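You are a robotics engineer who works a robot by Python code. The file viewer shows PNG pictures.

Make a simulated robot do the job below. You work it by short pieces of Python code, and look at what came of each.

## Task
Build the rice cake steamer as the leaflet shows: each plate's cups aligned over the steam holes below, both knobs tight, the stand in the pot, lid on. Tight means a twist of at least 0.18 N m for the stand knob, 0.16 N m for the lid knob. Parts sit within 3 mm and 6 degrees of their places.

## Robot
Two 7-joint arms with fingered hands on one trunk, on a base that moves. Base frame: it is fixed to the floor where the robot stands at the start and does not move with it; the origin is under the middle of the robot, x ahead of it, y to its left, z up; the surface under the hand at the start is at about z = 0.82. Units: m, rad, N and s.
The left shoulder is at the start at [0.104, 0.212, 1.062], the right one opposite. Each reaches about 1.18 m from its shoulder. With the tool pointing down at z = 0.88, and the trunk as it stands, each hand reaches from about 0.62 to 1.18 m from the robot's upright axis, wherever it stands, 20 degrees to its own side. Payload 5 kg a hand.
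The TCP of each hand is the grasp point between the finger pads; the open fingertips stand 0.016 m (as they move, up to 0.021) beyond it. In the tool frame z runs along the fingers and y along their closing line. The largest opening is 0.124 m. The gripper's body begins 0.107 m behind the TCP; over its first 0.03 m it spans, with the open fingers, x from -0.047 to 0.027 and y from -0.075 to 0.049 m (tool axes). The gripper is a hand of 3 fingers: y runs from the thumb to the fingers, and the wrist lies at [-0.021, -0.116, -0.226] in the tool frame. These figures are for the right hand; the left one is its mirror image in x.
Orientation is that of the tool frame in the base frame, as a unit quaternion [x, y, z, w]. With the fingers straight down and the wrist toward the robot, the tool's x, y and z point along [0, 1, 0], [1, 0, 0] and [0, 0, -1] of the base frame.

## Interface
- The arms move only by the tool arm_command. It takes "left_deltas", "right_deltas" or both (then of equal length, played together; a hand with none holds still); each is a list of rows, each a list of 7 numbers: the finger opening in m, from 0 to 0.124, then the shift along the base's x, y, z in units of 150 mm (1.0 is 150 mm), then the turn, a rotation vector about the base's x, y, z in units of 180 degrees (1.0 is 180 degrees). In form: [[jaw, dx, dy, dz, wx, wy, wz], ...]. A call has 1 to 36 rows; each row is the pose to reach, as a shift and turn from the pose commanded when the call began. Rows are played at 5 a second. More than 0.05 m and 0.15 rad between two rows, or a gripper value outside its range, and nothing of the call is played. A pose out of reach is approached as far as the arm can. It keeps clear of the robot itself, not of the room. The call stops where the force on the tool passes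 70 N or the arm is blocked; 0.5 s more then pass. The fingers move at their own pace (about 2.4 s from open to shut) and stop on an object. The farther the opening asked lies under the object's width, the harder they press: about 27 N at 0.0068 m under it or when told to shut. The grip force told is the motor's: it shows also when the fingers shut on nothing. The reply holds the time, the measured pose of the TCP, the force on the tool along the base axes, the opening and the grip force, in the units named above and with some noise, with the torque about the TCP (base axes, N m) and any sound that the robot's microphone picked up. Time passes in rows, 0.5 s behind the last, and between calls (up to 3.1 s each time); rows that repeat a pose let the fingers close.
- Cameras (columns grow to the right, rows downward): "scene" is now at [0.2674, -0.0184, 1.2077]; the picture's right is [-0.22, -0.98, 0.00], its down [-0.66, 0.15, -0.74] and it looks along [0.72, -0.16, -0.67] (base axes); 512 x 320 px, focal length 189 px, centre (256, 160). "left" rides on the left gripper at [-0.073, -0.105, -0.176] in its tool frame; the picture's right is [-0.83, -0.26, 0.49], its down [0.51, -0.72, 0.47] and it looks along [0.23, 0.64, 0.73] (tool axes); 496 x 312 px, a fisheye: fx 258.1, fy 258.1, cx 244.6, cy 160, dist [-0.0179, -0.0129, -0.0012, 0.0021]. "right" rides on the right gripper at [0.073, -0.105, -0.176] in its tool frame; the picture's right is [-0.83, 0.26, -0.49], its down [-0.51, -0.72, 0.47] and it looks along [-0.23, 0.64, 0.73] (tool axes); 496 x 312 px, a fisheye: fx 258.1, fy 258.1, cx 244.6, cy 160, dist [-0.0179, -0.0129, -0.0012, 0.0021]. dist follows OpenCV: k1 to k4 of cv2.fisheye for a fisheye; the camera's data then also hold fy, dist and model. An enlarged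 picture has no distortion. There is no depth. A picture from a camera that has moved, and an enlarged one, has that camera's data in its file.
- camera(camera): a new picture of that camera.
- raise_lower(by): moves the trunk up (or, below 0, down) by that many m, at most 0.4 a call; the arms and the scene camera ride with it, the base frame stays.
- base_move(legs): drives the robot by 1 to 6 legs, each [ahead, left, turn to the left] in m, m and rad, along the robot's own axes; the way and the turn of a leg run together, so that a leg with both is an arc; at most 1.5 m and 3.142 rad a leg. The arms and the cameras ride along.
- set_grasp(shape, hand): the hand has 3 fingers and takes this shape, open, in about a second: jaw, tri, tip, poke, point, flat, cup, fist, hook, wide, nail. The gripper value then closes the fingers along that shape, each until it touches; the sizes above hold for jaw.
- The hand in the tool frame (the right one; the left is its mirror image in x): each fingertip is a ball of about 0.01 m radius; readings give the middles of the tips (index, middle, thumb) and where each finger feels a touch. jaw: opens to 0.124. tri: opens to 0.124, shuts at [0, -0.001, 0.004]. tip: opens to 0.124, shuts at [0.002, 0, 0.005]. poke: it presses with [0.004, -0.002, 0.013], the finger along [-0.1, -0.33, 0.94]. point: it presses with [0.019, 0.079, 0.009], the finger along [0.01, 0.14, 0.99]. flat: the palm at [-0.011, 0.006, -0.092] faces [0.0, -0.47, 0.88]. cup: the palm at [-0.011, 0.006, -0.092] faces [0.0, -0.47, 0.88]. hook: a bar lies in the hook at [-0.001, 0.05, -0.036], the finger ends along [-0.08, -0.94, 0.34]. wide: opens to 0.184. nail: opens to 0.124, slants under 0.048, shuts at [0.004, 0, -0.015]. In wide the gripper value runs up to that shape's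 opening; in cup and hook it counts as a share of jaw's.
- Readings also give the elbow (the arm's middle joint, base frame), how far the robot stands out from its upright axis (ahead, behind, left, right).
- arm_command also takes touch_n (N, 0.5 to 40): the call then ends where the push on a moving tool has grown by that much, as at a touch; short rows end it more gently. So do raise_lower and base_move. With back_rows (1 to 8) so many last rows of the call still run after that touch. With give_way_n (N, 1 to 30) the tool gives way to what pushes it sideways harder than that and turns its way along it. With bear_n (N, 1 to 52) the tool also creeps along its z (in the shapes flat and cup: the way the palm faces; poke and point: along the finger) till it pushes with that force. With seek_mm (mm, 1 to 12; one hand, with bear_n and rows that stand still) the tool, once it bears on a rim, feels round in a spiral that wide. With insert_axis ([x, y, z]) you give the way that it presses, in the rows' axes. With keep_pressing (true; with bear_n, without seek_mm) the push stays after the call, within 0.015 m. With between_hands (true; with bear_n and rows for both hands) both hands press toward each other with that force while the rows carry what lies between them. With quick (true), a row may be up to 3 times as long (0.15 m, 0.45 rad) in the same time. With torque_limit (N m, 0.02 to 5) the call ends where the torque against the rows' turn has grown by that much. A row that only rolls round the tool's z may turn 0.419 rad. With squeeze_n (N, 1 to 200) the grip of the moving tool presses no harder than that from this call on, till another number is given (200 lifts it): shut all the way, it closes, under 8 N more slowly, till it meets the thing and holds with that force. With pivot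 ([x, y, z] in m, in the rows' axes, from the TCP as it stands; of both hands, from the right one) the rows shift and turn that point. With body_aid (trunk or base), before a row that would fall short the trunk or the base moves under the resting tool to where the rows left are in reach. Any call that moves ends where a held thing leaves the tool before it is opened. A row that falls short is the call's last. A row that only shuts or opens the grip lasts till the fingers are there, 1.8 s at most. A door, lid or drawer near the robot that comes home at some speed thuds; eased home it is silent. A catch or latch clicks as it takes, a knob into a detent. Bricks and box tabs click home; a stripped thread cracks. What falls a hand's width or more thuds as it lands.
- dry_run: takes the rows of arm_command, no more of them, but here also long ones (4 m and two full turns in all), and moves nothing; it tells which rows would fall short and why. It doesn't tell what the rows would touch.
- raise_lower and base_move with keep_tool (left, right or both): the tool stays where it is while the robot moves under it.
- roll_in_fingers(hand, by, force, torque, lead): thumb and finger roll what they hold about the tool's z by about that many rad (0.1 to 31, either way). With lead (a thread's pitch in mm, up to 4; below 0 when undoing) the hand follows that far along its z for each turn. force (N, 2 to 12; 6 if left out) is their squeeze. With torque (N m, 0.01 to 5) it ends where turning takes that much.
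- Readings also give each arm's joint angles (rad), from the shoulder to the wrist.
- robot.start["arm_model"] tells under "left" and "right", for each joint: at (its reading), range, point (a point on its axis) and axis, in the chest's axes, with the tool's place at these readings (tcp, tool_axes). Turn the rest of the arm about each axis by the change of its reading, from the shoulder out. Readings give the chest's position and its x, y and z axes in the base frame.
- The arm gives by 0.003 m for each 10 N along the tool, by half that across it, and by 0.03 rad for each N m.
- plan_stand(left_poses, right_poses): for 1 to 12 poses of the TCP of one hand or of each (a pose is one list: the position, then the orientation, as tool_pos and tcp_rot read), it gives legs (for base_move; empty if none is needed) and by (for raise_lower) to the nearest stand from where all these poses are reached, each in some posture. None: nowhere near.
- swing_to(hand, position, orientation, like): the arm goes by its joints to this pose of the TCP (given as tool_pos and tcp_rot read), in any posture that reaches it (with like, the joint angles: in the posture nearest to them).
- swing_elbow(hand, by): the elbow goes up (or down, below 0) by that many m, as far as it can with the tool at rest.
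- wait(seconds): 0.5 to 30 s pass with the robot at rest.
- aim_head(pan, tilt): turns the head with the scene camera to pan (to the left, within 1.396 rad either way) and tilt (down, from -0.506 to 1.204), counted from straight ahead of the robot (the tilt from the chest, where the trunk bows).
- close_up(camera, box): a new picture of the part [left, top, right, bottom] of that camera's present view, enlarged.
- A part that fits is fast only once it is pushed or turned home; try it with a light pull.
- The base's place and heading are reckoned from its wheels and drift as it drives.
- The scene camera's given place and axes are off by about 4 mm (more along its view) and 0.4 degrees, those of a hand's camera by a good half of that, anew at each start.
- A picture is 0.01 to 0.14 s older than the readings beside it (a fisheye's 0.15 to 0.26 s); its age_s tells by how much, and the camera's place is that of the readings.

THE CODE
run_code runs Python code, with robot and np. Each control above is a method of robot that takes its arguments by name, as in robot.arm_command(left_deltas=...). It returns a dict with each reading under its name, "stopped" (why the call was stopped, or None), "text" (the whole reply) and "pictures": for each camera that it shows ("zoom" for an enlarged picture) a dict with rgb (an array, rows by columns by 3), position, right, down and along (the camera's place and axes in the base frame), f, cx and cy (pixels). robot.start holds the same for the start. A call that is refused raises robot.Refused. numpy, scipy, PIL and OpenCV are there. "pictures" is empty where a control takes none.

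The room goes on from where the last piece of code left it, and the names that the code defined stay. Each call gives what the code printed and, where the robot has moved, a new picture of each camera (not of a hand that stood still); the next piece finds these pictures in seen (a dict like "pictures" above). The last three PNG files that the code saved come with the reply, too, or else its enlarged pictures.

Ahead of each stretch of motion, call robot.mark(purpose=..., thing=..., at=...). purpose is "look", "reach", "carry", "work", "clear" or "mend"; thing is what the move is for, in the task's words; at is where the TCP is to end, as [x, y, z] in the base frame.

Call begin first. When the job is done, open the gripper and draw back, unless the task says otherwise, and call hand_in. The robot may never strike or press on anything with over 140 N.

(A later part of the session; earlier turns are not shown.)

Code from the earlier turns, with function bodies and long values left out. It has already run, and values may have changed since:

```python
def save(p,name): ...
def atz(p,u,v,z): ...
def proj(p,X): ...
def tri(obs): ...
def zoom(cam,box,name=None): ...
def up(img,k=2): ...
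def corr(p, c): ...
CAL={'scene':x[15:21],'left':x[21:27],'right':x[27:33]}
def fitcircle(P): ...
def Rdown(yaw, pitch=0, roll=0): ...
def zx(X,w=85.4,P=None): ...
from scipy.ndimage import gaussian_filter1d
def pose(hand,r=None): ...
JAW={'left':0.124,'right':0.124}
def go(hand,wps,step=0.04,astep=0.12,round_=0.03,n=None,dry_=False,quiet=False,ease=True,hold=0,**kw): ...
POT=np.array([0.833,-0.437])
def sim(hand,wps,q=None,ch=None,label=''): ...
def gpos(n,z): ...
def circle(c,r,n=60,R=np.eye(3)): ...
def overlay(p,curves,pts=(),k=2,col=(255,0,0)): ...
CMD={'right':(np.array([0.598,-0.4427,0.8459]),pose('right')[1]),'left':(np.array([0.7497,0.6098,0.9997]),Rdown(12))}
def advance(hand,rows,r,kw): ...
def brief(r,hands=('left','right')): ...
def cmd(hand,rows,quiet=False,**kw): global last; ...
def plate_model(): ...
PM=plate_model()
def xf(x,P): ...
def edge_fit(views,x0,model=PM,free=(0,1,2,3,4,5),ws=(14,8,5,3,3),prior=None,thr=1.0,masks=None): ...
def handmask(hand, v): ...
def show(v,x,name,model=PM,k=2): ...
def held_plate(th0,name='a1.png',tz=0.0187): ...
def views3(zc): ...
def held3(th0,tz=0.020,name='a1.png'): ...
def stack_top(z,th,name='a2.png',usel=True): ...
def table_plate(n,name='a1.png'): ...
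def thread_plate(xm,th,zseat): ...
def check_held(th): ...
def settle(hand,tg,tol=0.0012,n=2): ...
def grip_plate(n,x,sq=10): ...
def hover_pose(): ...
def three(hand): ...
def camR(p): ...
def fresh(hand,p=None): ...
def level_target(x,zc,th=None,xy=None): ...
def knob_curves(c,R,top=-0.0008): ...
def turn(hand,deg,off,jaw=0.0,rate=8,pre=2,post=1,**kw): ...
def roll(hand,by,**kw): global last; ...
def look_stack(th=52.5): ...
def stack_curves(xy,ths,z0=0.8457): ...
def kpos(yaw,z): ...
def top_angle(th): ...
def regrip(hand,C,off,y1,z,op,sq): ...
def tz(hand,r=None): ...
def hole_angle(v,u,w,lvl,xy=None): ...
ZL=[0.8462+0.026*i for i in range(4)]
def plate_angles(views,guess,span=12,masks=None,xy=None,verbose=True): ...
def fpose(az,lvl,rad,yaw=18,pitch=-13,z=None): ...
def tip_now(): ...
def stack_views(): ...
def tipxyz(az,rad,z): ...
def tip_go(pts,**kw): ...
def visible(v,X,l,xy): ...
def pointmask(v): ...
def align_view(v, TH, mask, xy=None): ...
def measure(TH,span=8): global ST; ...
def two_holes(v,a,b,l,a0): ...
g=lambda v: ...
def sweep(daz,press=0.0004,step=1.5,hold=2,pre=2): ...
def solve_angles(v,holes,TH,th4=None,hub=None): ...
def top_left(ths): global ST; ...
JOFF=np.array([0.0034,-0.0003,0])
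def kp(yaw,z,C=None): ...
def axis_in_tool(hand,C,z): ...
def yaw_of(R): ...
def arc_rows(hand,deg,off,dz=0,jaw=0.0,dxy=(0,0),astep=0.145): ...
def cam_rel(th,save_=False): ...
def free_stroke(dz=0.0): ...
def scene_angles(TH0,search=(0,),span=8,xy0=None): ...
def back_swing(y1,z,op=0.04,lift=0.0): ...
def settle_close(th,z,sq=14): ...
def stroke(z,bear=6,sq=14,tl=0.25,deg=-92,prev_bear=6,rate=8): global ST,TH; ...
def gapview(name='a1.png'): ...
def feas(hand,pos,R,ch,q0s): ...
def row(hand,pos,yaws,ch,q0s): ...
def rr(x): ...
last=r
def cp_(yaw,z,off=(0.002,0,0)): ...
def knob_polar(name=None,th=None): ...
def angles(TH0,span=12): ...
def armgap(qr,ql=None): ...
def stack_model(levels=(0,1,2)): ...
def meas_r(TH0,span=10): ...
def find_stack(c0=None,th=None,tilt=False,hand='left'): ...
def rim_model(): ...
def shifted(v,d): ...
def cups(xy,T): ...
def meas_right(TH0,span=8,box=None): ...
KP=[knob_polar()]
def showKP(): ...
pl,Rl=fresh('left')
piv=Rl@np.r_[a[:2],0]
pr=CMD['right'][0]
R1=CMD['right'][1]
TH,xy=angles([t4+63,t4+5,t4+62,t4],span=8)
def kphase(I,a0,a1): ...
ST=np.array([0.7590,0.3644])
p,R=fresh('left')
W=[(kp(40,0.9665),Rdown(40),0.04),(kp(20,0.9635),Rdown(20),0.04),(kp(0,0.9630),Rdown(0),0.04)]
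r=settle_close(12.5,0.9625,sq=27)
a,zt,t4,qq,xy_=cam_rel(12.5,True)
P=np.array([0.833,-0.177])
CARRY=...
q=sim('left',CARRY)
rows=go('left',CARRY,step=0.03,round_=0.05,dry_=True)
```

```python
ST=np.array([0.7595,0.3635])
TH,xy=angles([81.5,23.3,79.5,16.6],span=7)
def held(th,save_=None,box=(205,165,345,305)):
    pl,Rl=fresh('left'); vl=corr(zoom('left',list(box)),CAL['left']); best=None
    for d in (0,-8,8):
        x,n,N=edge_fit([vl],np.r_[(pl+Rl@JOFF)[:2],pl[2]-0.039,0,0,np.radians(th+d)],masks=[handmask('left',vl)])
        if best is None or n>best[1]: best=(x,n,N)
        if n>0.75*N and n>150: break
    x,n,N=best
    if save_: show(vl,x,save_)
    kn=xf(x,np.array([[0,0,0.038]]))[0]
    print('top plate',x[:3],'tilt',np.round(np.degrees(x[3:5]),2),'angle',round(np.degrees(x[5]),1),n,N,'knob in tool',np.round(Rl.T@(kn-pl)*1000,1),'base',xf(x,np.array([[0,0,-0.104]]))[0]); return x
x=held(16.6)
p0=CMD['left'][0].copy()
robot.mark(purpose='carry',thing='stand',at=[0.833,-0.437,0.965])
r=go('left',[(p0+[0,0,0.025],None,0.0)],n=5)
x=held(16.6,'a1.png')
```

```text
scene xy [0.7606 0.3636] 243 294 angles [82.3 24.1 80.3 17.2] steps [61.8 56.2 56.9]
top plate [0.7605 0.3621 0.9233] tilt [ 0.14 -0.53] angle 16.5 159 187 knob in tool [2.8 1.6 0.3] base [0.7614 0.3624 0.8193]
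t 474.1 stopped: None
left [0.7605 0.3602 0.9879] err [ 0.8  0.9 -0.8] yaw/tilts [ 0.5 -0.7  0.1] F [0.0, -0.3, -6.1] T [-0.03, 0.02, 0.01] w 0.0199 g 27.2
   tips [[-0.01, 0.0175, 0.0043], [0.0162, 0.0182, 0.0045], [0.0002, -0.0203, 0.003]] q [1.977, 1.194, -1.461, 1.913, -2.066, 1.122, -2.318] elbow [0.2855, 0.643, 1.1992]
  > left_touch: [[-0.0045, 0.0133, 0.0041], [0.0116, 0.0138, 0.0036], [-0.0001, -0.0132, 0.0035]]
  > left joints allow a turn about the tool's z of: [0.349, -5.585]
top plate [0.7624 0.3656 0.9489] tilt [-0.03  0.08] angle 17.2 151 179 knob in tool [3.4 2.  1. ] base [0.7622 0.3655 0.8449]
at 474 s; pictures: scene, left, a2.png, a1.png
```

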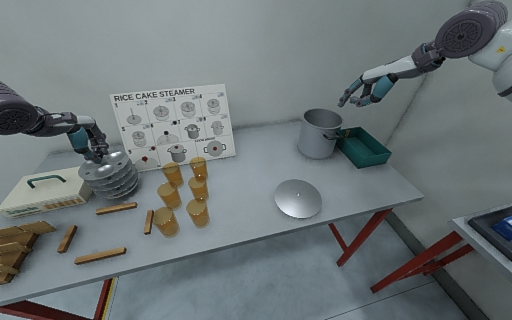

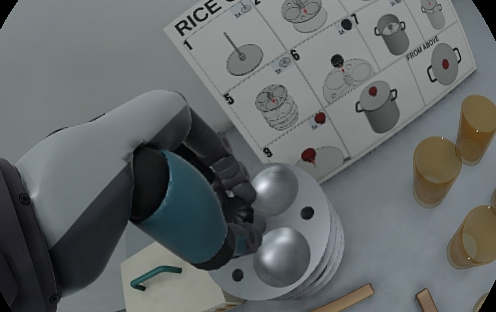

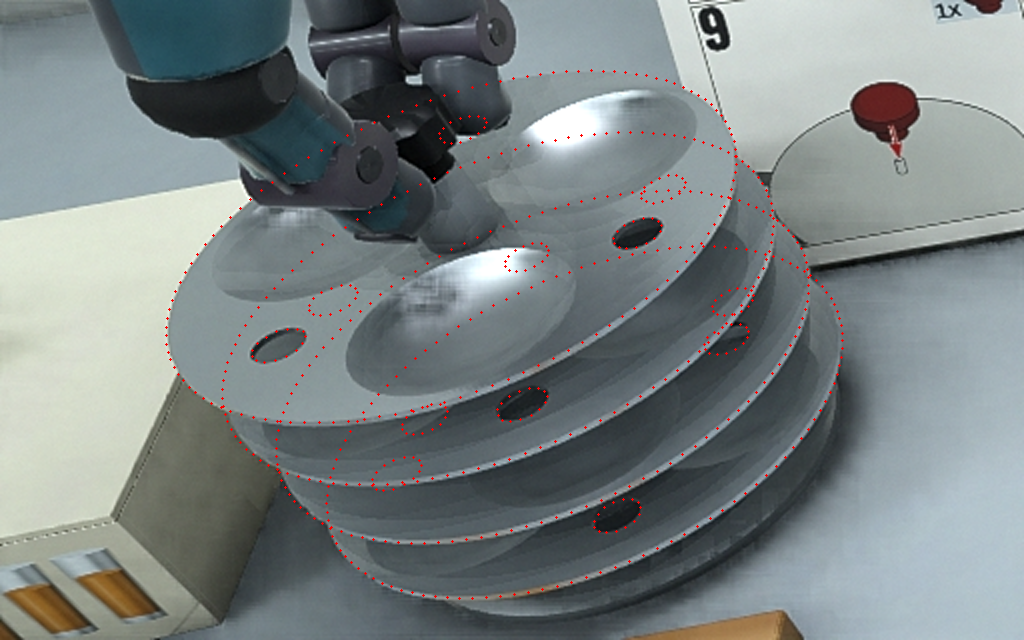

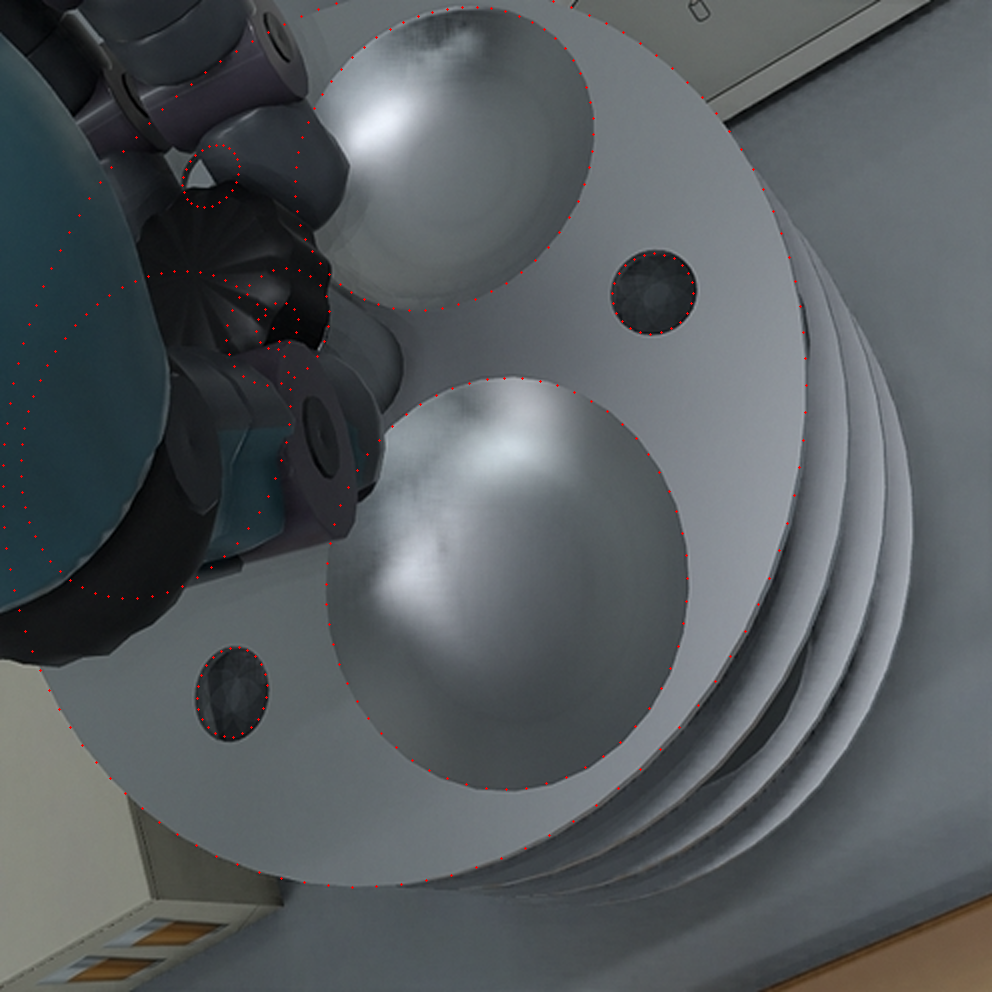

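```python
r=go('left',CARRY,step=0.032,round_=0.05)
x=held(7,'a1.png')
vs=corr(zx([x[0],x[1],x[2]-0.04],110),CAL['scene'])
ZL0=list(ZL)
def angles_at(x,TH0,vs,span=6):
    global ZL
    keep=list(ZL); ZL[:]=[x[2]-0.026*(3-l) for l in range(4)]
    try:
        m=handmask('left',vs); xs,n,N=edge_fit([vs],np.r_[x[:3],0,0,np.radians(TH0[3])],free=(0,1,5),masks=[m])
        T=plate_angles([vs],TH0,span=span,xy=xs[:2],masks=[m],verbose=False); print('scene',xs[:3],n,N,np.round(T,1),np.round(np.diff(T)%120,1))
        v2=dict(vs); v2['rgb']=np.clip(vs['rgb']*1.5,0,255).astype(np.uint8); save(overlay(v2,stack_curves(xs[:2],T,ZL[0])),'a2.png')
    finally: ZL[:]=keep
    return T
t4=np.degrees(x[5]); T=angles_at(x,[t4+65,t4+7,t4+63,t4],vs)
```

```text
t 479.9 stopped: None
left [ 0.8344 -0.1793  1.1678] err [ 1.7  1.1 -0.2] yaw/tilts [-9.7 -1.2  0.2] F [-0.6, -0.2, -5.3] T [-0.02, 0.02, -0.01] w 0.0197 g 27.3
   tips [[-0.0088, 0.0174, 0.0046], [0.0162, 0.0182, 0.0045], [-0.001, -0.0192, 0.0029]] q [2.244, 0.173, -1.433, 1.393, -2.016, 1.442, -2.084] elbow [0.5448, 0.2567, 1.3045]
  > left_touch: [[-0.0051, 0.0132, 0.0041], [0.0105, 0.0135, 0.0039], [-0.0002, -0.0123, 0.0041]]
  > left joints allow a turn about the tool's z of: [0.698, -1.745]
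top plate [ 0.8355 -0.1756  1.1286] tilt [-0.05  0.03] angle 7.6 156 183 knob in tool [3.7 2.1 1.1] base [ 0.8354 -0.1757  1.0246]
scene [ 0.8368 -0.1767  1.1286] 233 334 [74.1 14.6 73.1  9.1] [60.5 58.5 56. ]
at 480 s; pictures: scene, left, a1.png, a2.png
```

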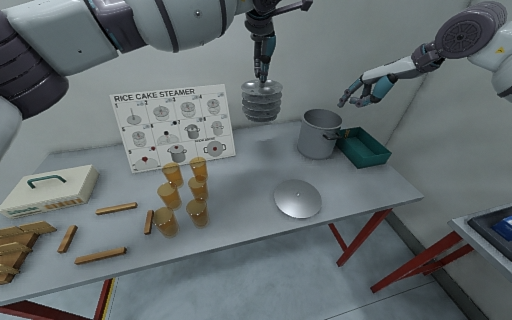

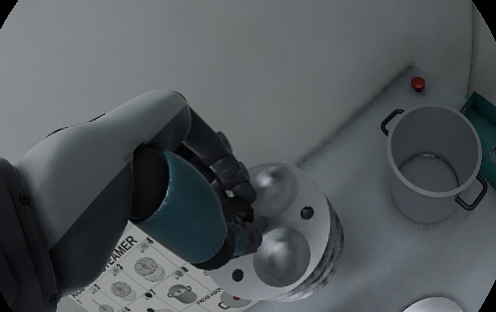

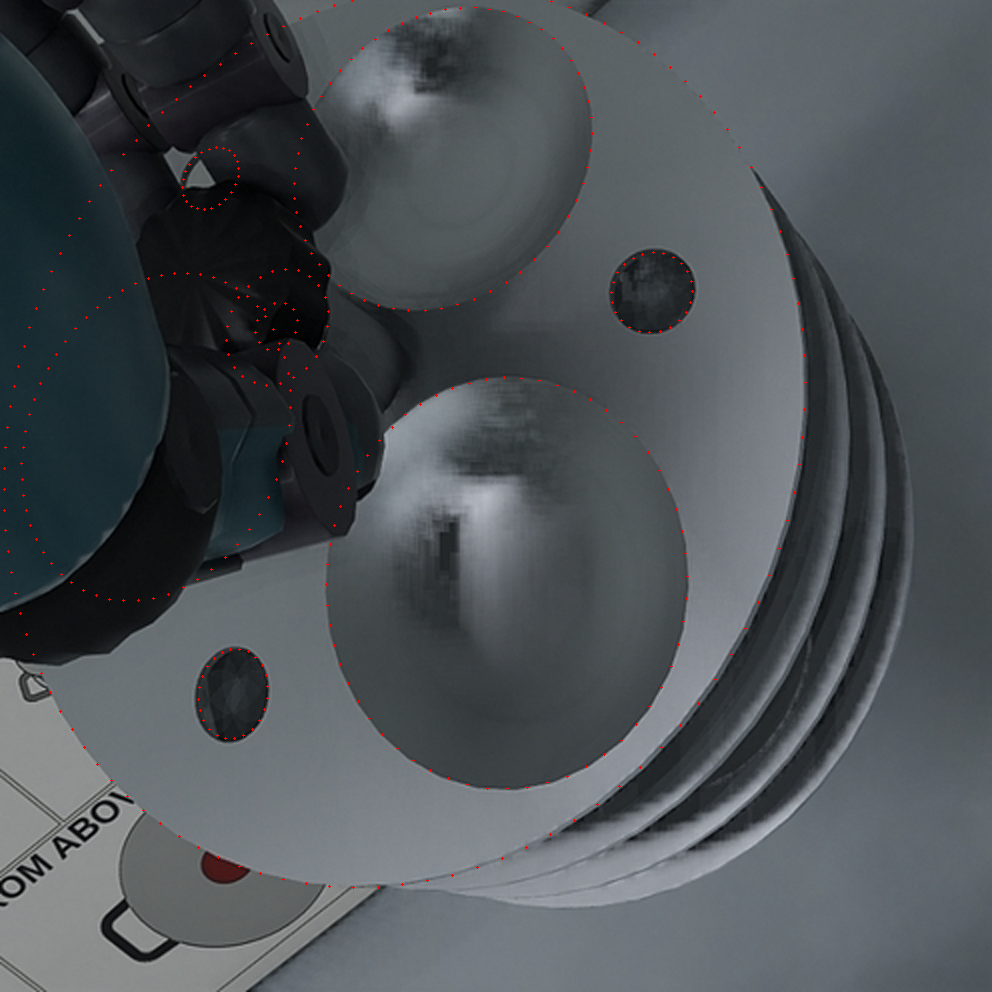

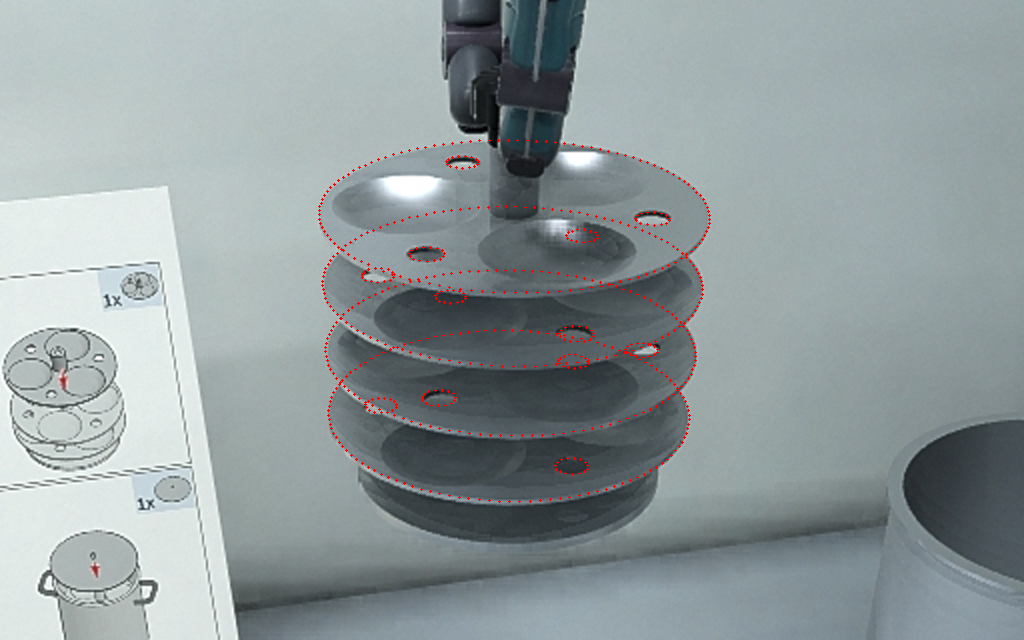

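```python
def zc(cam,X,w):
    P=robot.camera(camera=cam)['pictures'][cam]; uv=proj(P,X)[0]; H,W_=P['rgb'].shape[:2]
    u=np.clip(uv[0],w/2,W_-w/2); v=np.clip(uv[1],w/2,H-w/2)
    return corr(zoom(cam,[u-w/2,v-w/2,u+w/2,v+w/2]),CAL[cam])
def ring(R,z=0,a0=0,a1=360,st=3):
    A=np.radians(np.arange(a0,a1,st)); return np.c_[R*np.cos(A),R*np.sin(A),np.full(len(A),z)],np.c_[-np.sin(A),np.cos(A),0*A]
def mk(*rs):
    return np.vstack([r[0] for r in rs]),np.vstack([r[1] for r in rs]),np.concatenate([np.full(len(r[0]),i) for i,r in enumerate(rs)])
vl=zc('left',[*POT,0.95],140); vr=zc('right',[*POT,0.95],150); vs=corr(zx([*POT,0.93],110),CAL['scene'])
for Ri in (0.075,0.076,0.077,0.078):
    x,n,N=edge_fit([vl,vs,vr],np.r_[POT,0.981,0,0,0],model=mk(ring(Ri)),free=(0,1,2),ws=(8,5,3,3),masks=[None,None,handmask('right',vr)]); print(Ri,x[:3],n,N)
for Ro in (0.082,0.083,0.084,0.085):
    x2,n,N=edge_fit([vl,vs,vr],np.r_[x[:3],0,0,0],model=mk(ring(Ro)),free=(0,1,2),ws=(4,3,3),masks=[None,None,handmask('right',vr)]); print(Ro,x2[:3],n,N)
def bright(v,k=1.5): w=dict(v); w['rgb']=np.clip(v['rgb']*k,0,255).astype(np.uint8); return w
for v,nm in [(vl,'a1.png'),(vs,'a2.png'),(vr,'a3.png')]: save(overlay(bright(v),[circle(x[:3],0.076),circle(x[:3],0.084)]),nm)
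```

```text
0.075 [ 0.8267 -0.4326  0.9845] 222 305
0.076 [ 0.8281 -0.4336  0.9835] 270 303
0.077 [ 0.8293 -0.4342  0.9821] 194 304
0.078 [ 0.8307 -0.4348  0.9807] 142 283
0.082 [ 0.8281 -0.4322  0.9816] 138 243
0.083 [ 0.828  -0.4335  0.9835] 217 252
0.084 [ 0.8292 -0.4341  0.982 ] 169 249
0.085 [ 0.8306 -0.4348  0.9809] 132 230
at 480 s; pictures: a1.png, a2.png, a3.png
```

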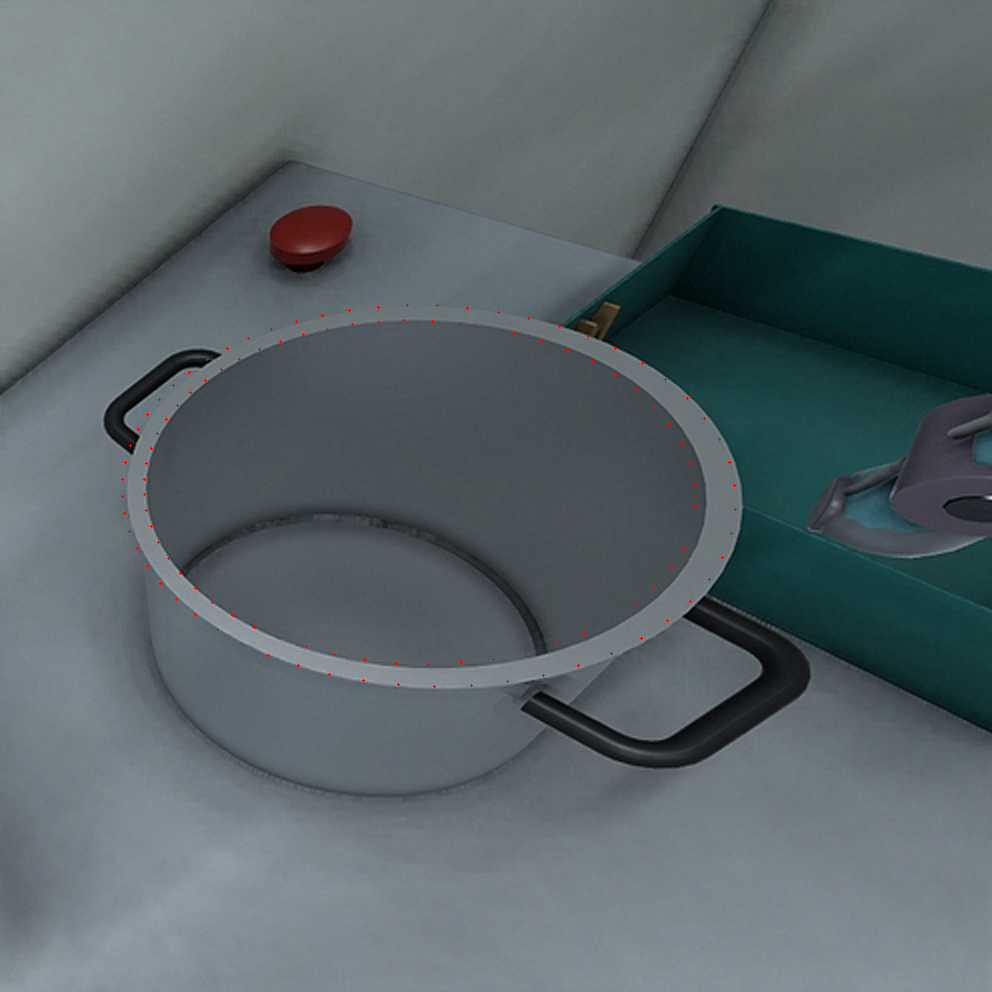

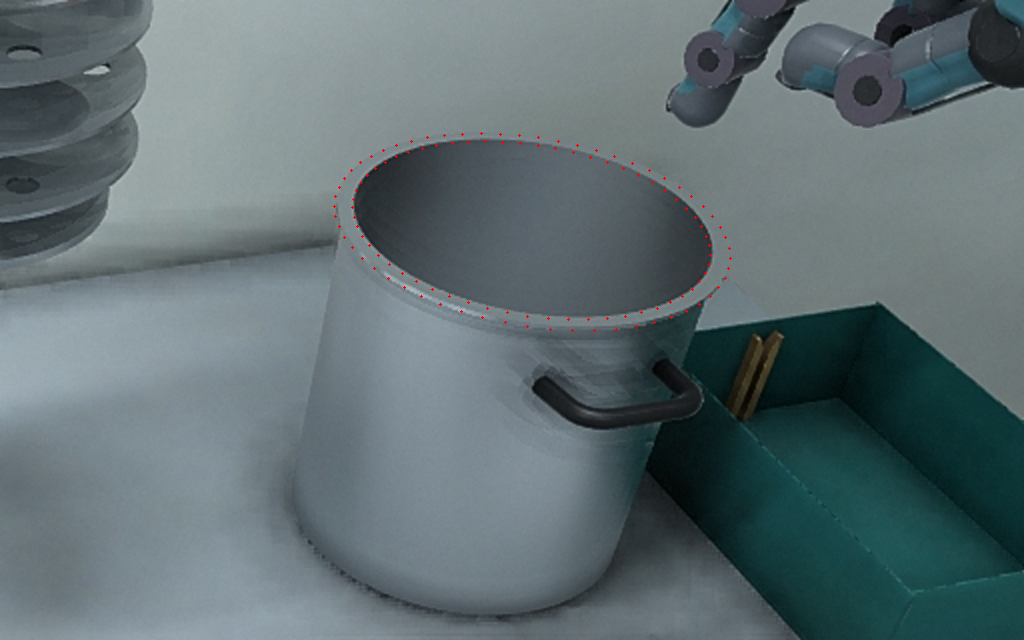

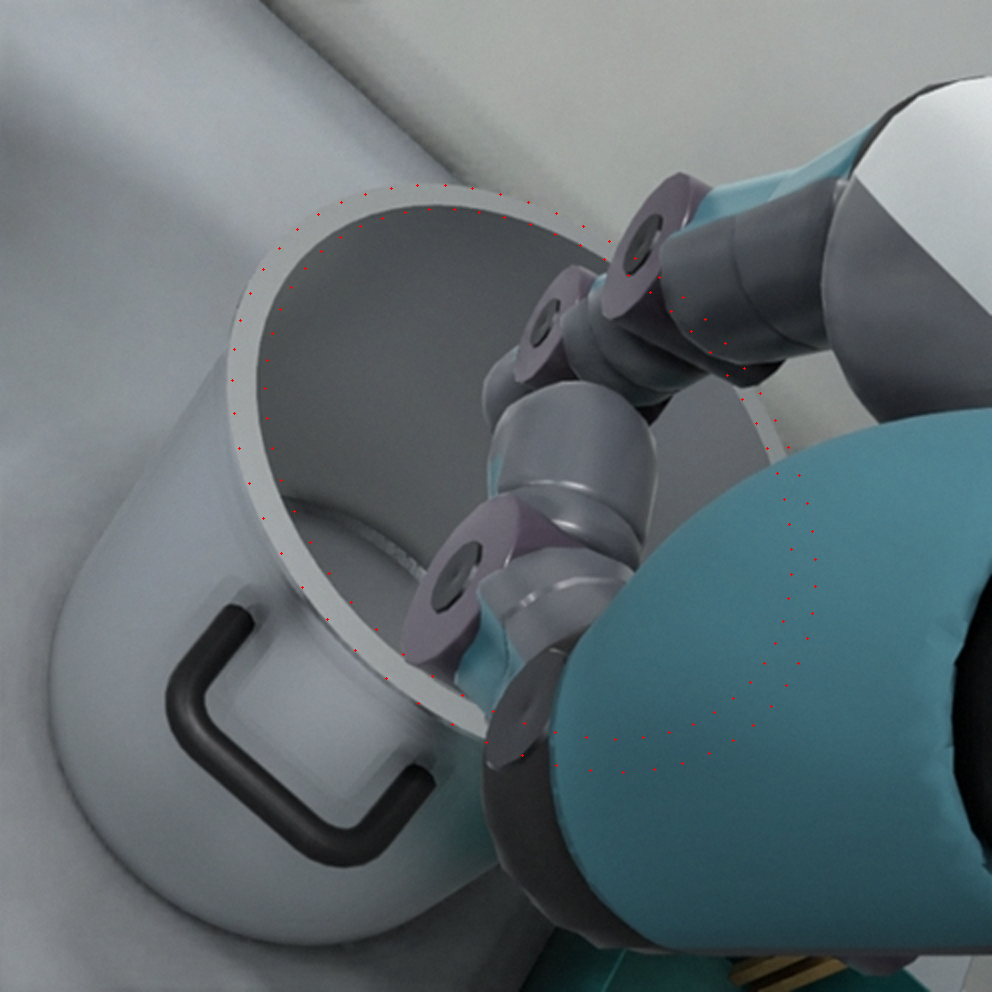

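```python
POTM=mk(ring(0.076),ring(0.083))
xp,n,N=edge_fit([vl,vs,vr],np.r_[0.828,-0.4335,0.9835,0,0,0],model=POTM,free=(0,1,2),ws=(5,3,3),masks=[None,None,handmask('right',vr)]); print(xp,n,N)
for nm,v,m in [('l',vl,None),('s',vs,None),('r',vr,handmask('right',vr))]:
    print(nm,edge_fit([v],xp,model=POTM,free=(0,1),ws=(5,3,3),masks=[m]))
POT0=xp[:3].copy()
vk=zc('left',[1.017,-0.624,0.84],36); save(up(bright(vk,1.8)['rgb']),'a1.png')
vd=corr(zx([0.584,-0.2524,0.83],85.4),CAL['scene']); save(up(vd['rgb']),'a2.png')
vdr=zc('right',[0.584,-0.2524,0.83],110); save(up(vdr['rgb']),'a3.png')
```

```text
[ 0.828  -0.4335  0.9835  0.      0.      0.    ] 495 555
l (array([ 0.8282, -0.4337,  0.9835,  0.    ,  0.    ,  0.    ]), 232, 232)
s (array([ 0.8283, -0.4335,  0.9835,  0.    ,  0.    ,  0.    ]), 186, 203)
r (array([ 0.8274, -0.4333,  0.9835,  0.    ,  0.    ,  0.    ]), 116, 120)
at 480 s; pictures: a1.png, a2.png, a3.png
```

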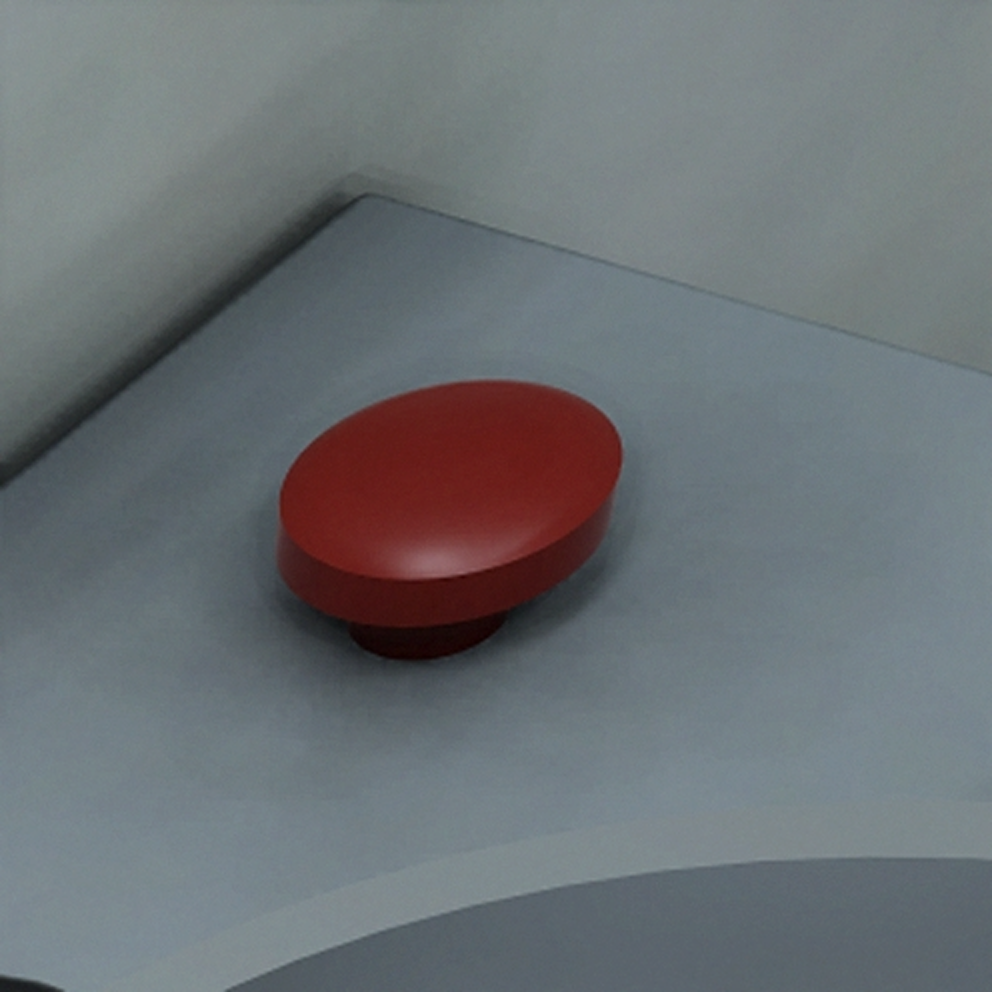

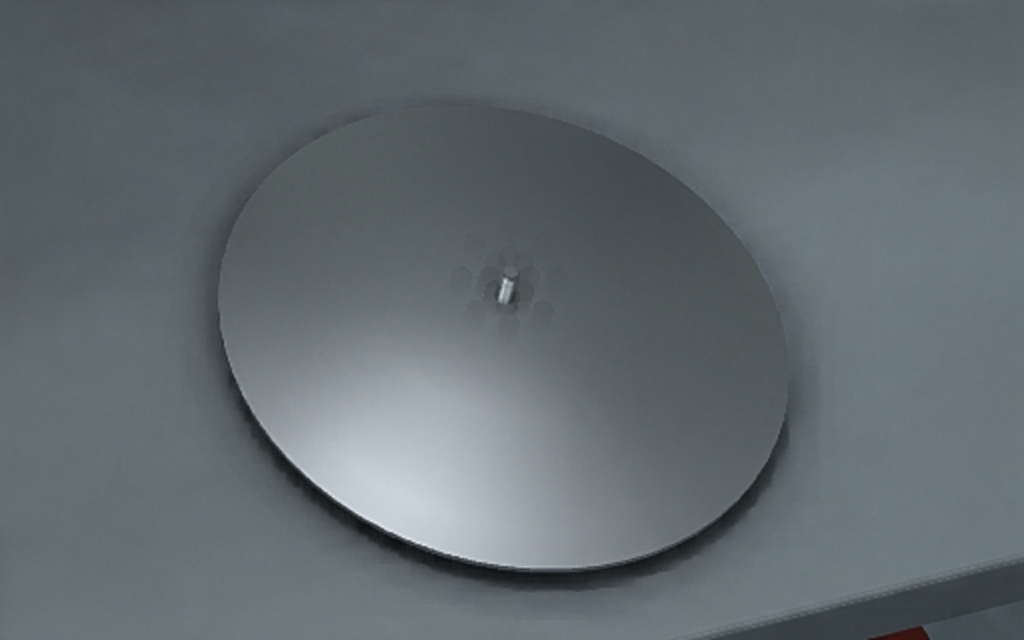

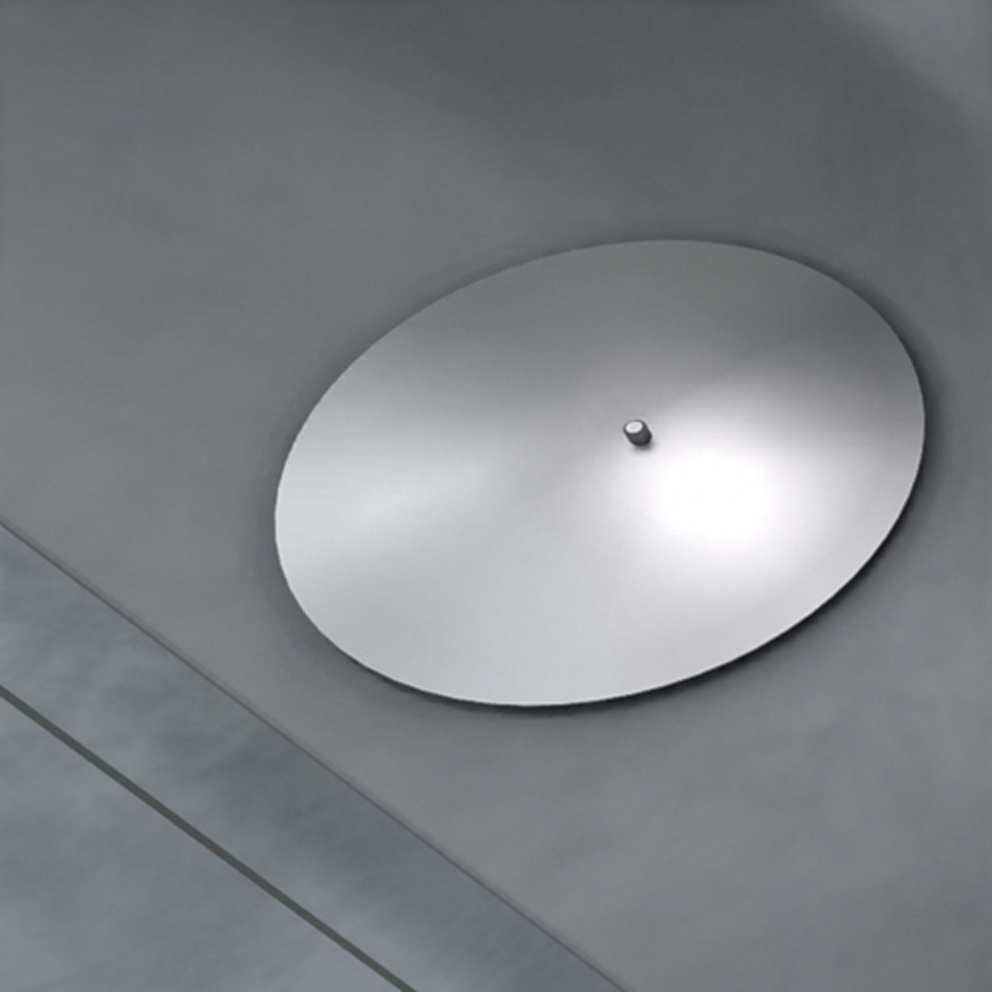

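```python
for R_ in (0.081,0.082,0.083,0.084,0.085):
    x,n,N=edge_fit([vd,vdr],np.r_[0.584,-0.2524,0.828,0,0,0],model=mk(ring(R_)),free=(0,1,2),ws=(8,5,3,2)); print(R_,x[:3],n,N)
print('stud top',tri([(vd,511/2,272/2),(vdr,635/2,428/2)]),'stud base',tri([(vd,506/2,301/2),(vdr,641/2,438/2)]))
a_=atz(vdr,623/2,432/2,0.845); b_=atz(vdr,649/2,426/2,0.845); print('stud dia',np.linalg.norm(a_-b_))
# red knob: neck bottom on table, head rims
pts=[(349,627),(365,648),(415,660),(470,648),(503,622)]
B=np.array([atz(vk,u/2,v/2,0.82) for u,v in pts]); print('neck',fitcircle(B[:,:2]))
for z in (0.838,0.840,0.842,0.844,0.846):
    B=np.array([atz(vk,u/2,v/2,z) for u,v in [(281,505),(310,553),(400,577),(500,565),(590,515),(622,455),(580,398),(490,380),(380,400),(310,447)]]); print(z,'top rim',fitcircle(B[:,:2]))
for z in (0.832,0.834,0.836,0.838):
    B=np.array([atz(vk,u/2,v/2,z) for u,v in [(279,560),(310,600),(400,626),(500,611),(580,570),(608,525)]]); print(z,'low rim',fitcircle(B[:,:2]))
```

```text
0.081 [ 0.5809 -0.2527  0.8313] 93 142
0.082 [ 0.5818 -0.2524  0.8295] 141 219
0.083 [ 0.5827 -0.2524  0.8283] 231 233
0.084 [ 0.5834 -0.2522  0.8267] 112 225
0.085 [ 0.5845 -0.2514  0.8255] 150 208
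stud top (array([ 0.5829, -0.2525,  0.849 ]), array([0.0005, 0.0005])) stud base (array([ 0.5824, -0.2523,  0.8367]), array([0.0002, 0.0002]))
stud dia 0.006593183762236764
neck (array([ 1.0181, -0.6261]), np.float64(0.009755015592798856), np.float64(6.411163331956557e-05))
0.838 top rim (array([ 1.0243, -0.6342]), np.float64(0.02020183009640472), np.float64(0.00033196214463303633))
0.84 top rim (array([ 1.0231, -0.6326]), np.float64(0.020121084358307575), np.float64(0.00033063530800454474))
0.842 top rim (array([ 1.0219, -0.631 ]), np.float64(0.0200403386202549), np.float64(0.00032930847133759433))
0.844 top rim (array([ 1.0206, -0.6294]), np.float64(0.019959592882184653), np.float64(0.00032798163467834957))
0.846 top rim (array([ 1.0194, -0.6278]), np.float64(0.019878847144099418), np.float64(0.00032665479803729164))
0.832 low rim (array([ 1.0214, -0.6309]), np.float64(0.0198693460976385), np.float64(0.00031789463685939767))
0.834 low rim (array([ 1.0202, -0.6293]), np.float64(0.019790870274244407), np.float64(0.00031663908254321235))
0.836 low rim (array([ 1.019 , -0.6277]), np.float64(0.01971239445083904), np.float64(0.00031538352822075427))
0.838 low rim (array([ 1.0178, -0.6262]), np.float64(0.019633918627399646), np.float64(0.0003141279739234393))
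at 480 s; pictures: none, as the robot has not moved
```

```python
LID0=np.array([0.5827,-0.2524,0.8283]); RED0=np.array([1.018,-0.626])
r=robot.base_move(legs=[[-0.006,-0.258,0.0]]); last=r
for h in ('left','right'):
    p,R=fresh(h); CMD[h]=(p,R)
brief(r); print([l for l in r['text'].split('\n') if l.startswith('robot x')])
x=held(7.6,'a1.png')
vs=corr(zx([0.828,-0.4335,1.03],140),CAL['scene']); vr=zc('right',[0.828,-0.4335,1.02],170)
save(overlay(bright(vs),[circle(POT0,0.076),circle(POT0,0.083)]+[xf(x,circle([0,0,-0.026*l],0.07)) for l in range(4)]),'a2.png')
save(overlay(bright(vr),[circle(POT0,0.076),circle(POT0,0.083)]+[xf(x,circle([0,0,-0.026*l],0.07)) for l in range(4)]),'a3.png')
```

```text
t 483.3 stopped: None
left [ 0.8239 -0.4419  1.1672] err [ 1.  -3.1  0.1] yaw/tilts [-9.8 -1.1  0.2] F [0.8, -0.5, -5.2] T [-0.01, 0.0, -0.01] w 0.0197 g 26.8
   tips [[-0.0088, 0.0174, 0.0046], [0.0162, 0.0182, 0.0045], [-0.001, -0.0192, 0.0029]] q [2.244, 0.173, -1.433, 1.396, -2.016, 1.442, -2.082] elbow [0.5407, 0.0, 1.3025]
right [ 0.6514 -0.7239  1.0883] err [ 1.  -1.5 -1.2] yaw/tilts [15.4  0.3 -0. ] F [0.3, 0.2, 0.6] T [0.03, 0.01, -0.02] w 0.0002 g 0.0
   tips [[0.0191, 0.0784, 0.0], [-0.0128, -0.0083, -0.0705], [0.0237, 0.0373, -0.0326]] q [1.915, 1.47, -1.182, 1.953, -1.639, 1.166, -2.909] elbow [0.1485, -0.9435, 1.2167]
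  > left_touch: [[-0.0053, 0.0135, 0.0032], [0.0119, 0.0149, 0.0039], [0.0002, -0.0116, 0.0024]]
['robot x, y, heading: [-0.0086, -0.2541, -0.004]']
top plate [ 0.8257 -0.4354  1.1279] tilt [ 0.57 -0.13] angle 8.6 144 176 knob in tool [3.5 2.1 1.3] base [ 0.8259 -0.4343  1.0239]
at 484 s; pictures: scene, right, left, a1.png, a2.png, a3.png
```

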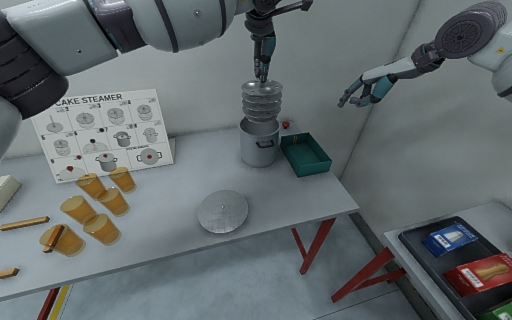

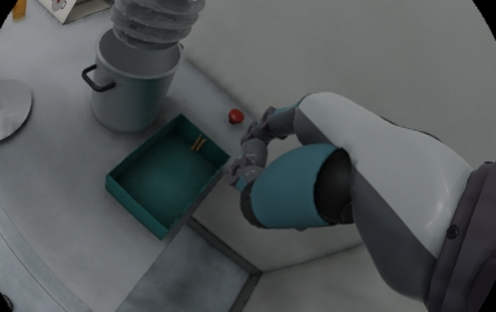

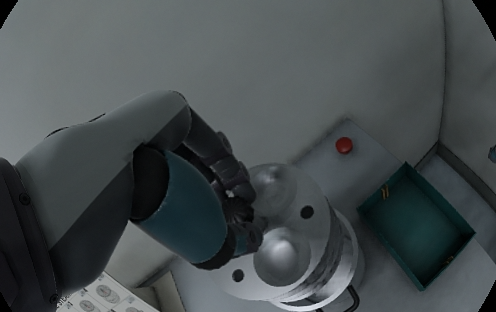

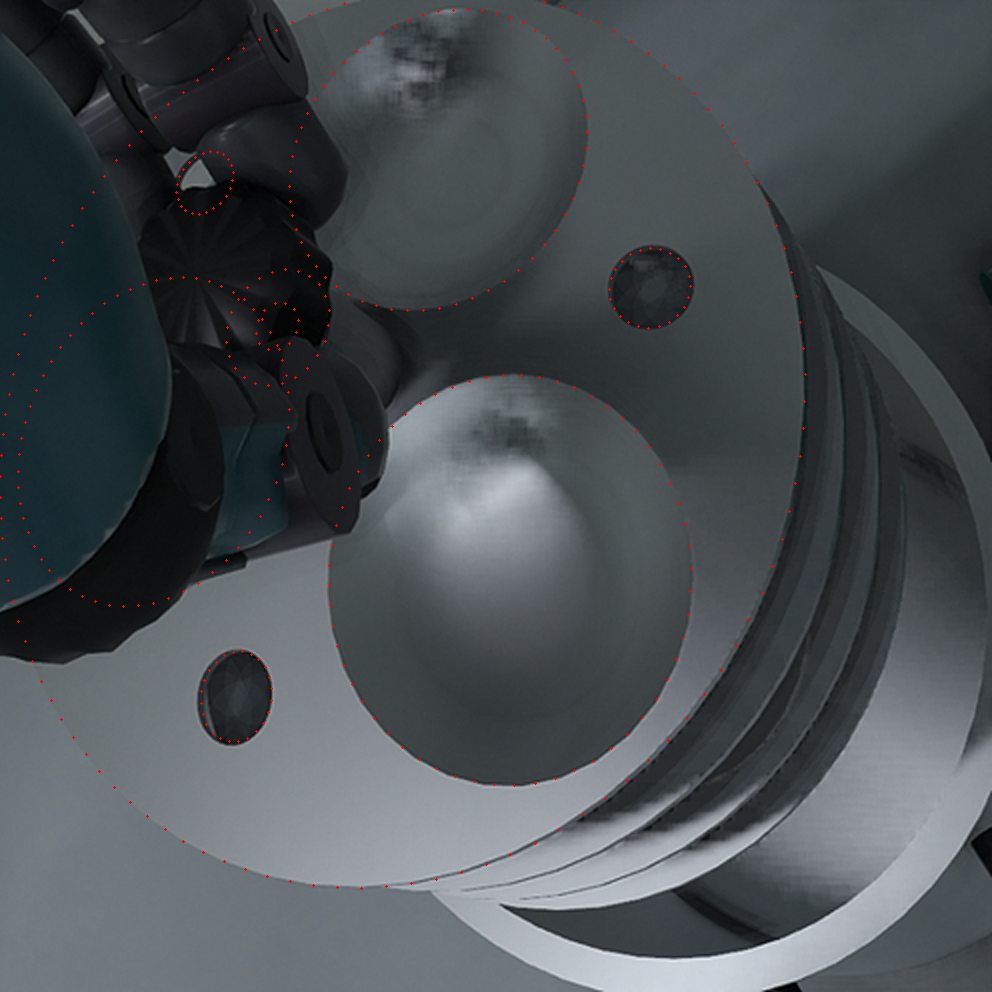

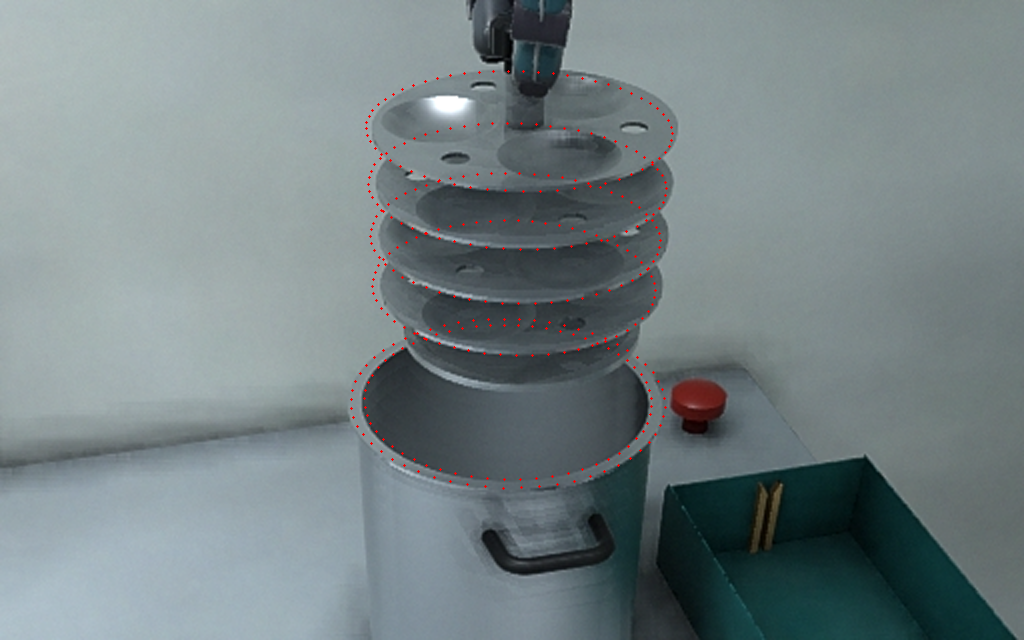

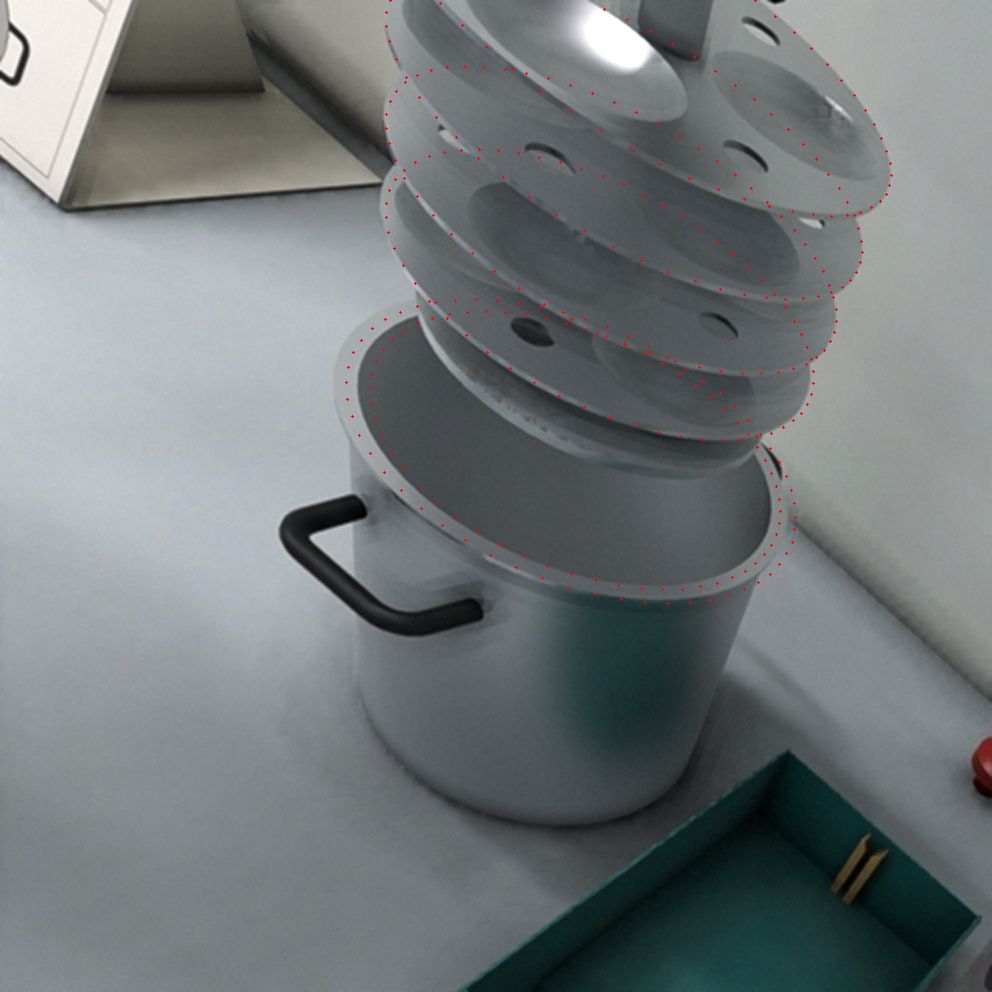

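```python
def vis_mask(v,x,cam,pot=None):
    o=np.array(v['position']); hm=handmask('left',v) ; hr=handmask('right',v) if cam=='right' else None
    def f(uv,X):
        ok=hm(uv,X)
        if hr is not None: ok&=hr(uv,X)
        for dz,rr in [(0,0.0718),(-0.026,0.0718),(-0.052,0.0718),(-0.078,0.0718),(-0.100,0.0665),(-0.104,0.0665)]:
            z=x[2]+dz; t=(z-X[:,2])/(o[2]-X[:,2]); Q=X[:,:2]+t[:,None]*(o[:2]-X[:,:2])
            ok&=~((z>X[:,2]+0.003)&(np.linalg.norm(Q-x[:2],axis=1)<rr))
        if pot is not None:
            t=(pot[2]-X[:,2])/(o[2]-X[:,2]); Q=X[:,:2]+t[:,None]*(o[:2]-X[:,:2])
            ok&=~((X[:,2]<pot[2]-0.001)&(np.linalg.norm(Q-pot[:2],axis=1)>0.074))
        return ok
    return f
STM=mk(*[ring(0.0703,-0.026*l-0.0002) for l in range(4)])
def rel(x,pot,show_=True):
    V={'scene':corr(zx([*pot[:2],(pot[2]+x[2])/2-0.01],100),CAL['scene']),'right':zc('right',[*pot[:2],(pot[2]+x[2])/2-0.01],150),'left':corr(zoom('left',[205,150,375,312]),CAL['left'])}
    out={}
    for i,(cam,v) in enumerate(V.items()):
        m=vis_mask(v,x,cam,pot)
        xp,n,N=edge_fit([v],np.r_[pot,0,0,0],model=POTM,free=(0,1),ws=(10,6,4,3),masks=[m])
        xs,n2,N2=edge_fit([v],x,model=PM if cam=='left' else STM,free=(0,1),ws=(8,5,3,3),masks=[m])
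        out[cam]=(xp,xs); print(cam,'pot',xp[:2],n,N,'stack top',xs[:2],n2,N2,'stack-pot mm',np.round((xs[:2]-xp[:2])*1000,1))
        if show_: save(overlay(bright(v,1.4),[xf(xp,POTM[0]),xf(xs,STM[0])]),f'a{i+1}.png')
    ms=[vis_mask(v,x,c,pot) for c,v in V.items()]
    xp,n,N=edge_fit(list(V.values()),out['scene'][0],model=POTM,free=(0,1,2),ws=(6,4,3),masks=ms)
    xs,n2,N2=edge_fit(list(V.values()),x,model=STM,free=(0,1,2,3,4),ws=(6,4,3),masks=ms)
    b=xf(xs,np.array([[0,0,-0.104]]))[0]
    print('joint pot',xp[:3],n,N,'stack',xs[:3],np.round(np.degrees(xs[3:5]),2),n2,N2,'top-pot',np.round((xs[:2]-xp[:2])*1000,1),'base-pot',np.round((b[:2]-xp[:2])*1000,1))
    return xp,xs,out
print(fresh('left')[0])
xp,xs,out=rel(x,np.array([0.825,-0.432,0.9835]))
```

```text
[ 0.8229 -0.4388  1.1671]
scene pot [ 0.827  -0.4317] 154 158 stack top [ 0.8262 -0.4382] 180 302 stack-pot mm [-0.8 -6.5]
right pot [ 0.8256 -0.4304] 136 150 stack top [ 0.8251 -0.4352] 162 233 stack-pot mm [-0.5 -4.9]
left pot [ 0.8267 -0.4305] 103 104 stack top [ 0.8256 -0.4354] 167 188 stack-pot mm [-1.1 -4.9]
joint pot [ 0.8266 -0.4307  0.9837] 296 406 stack [ 0.8258 -0.4354  1.1281] [ 1.49 -0.24] 473 641 top-pot [-0.7 -4.7] base-pot [-0.3 -2. ]
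at 484 s; pictures: a1.png, a2.png, a3.png
```

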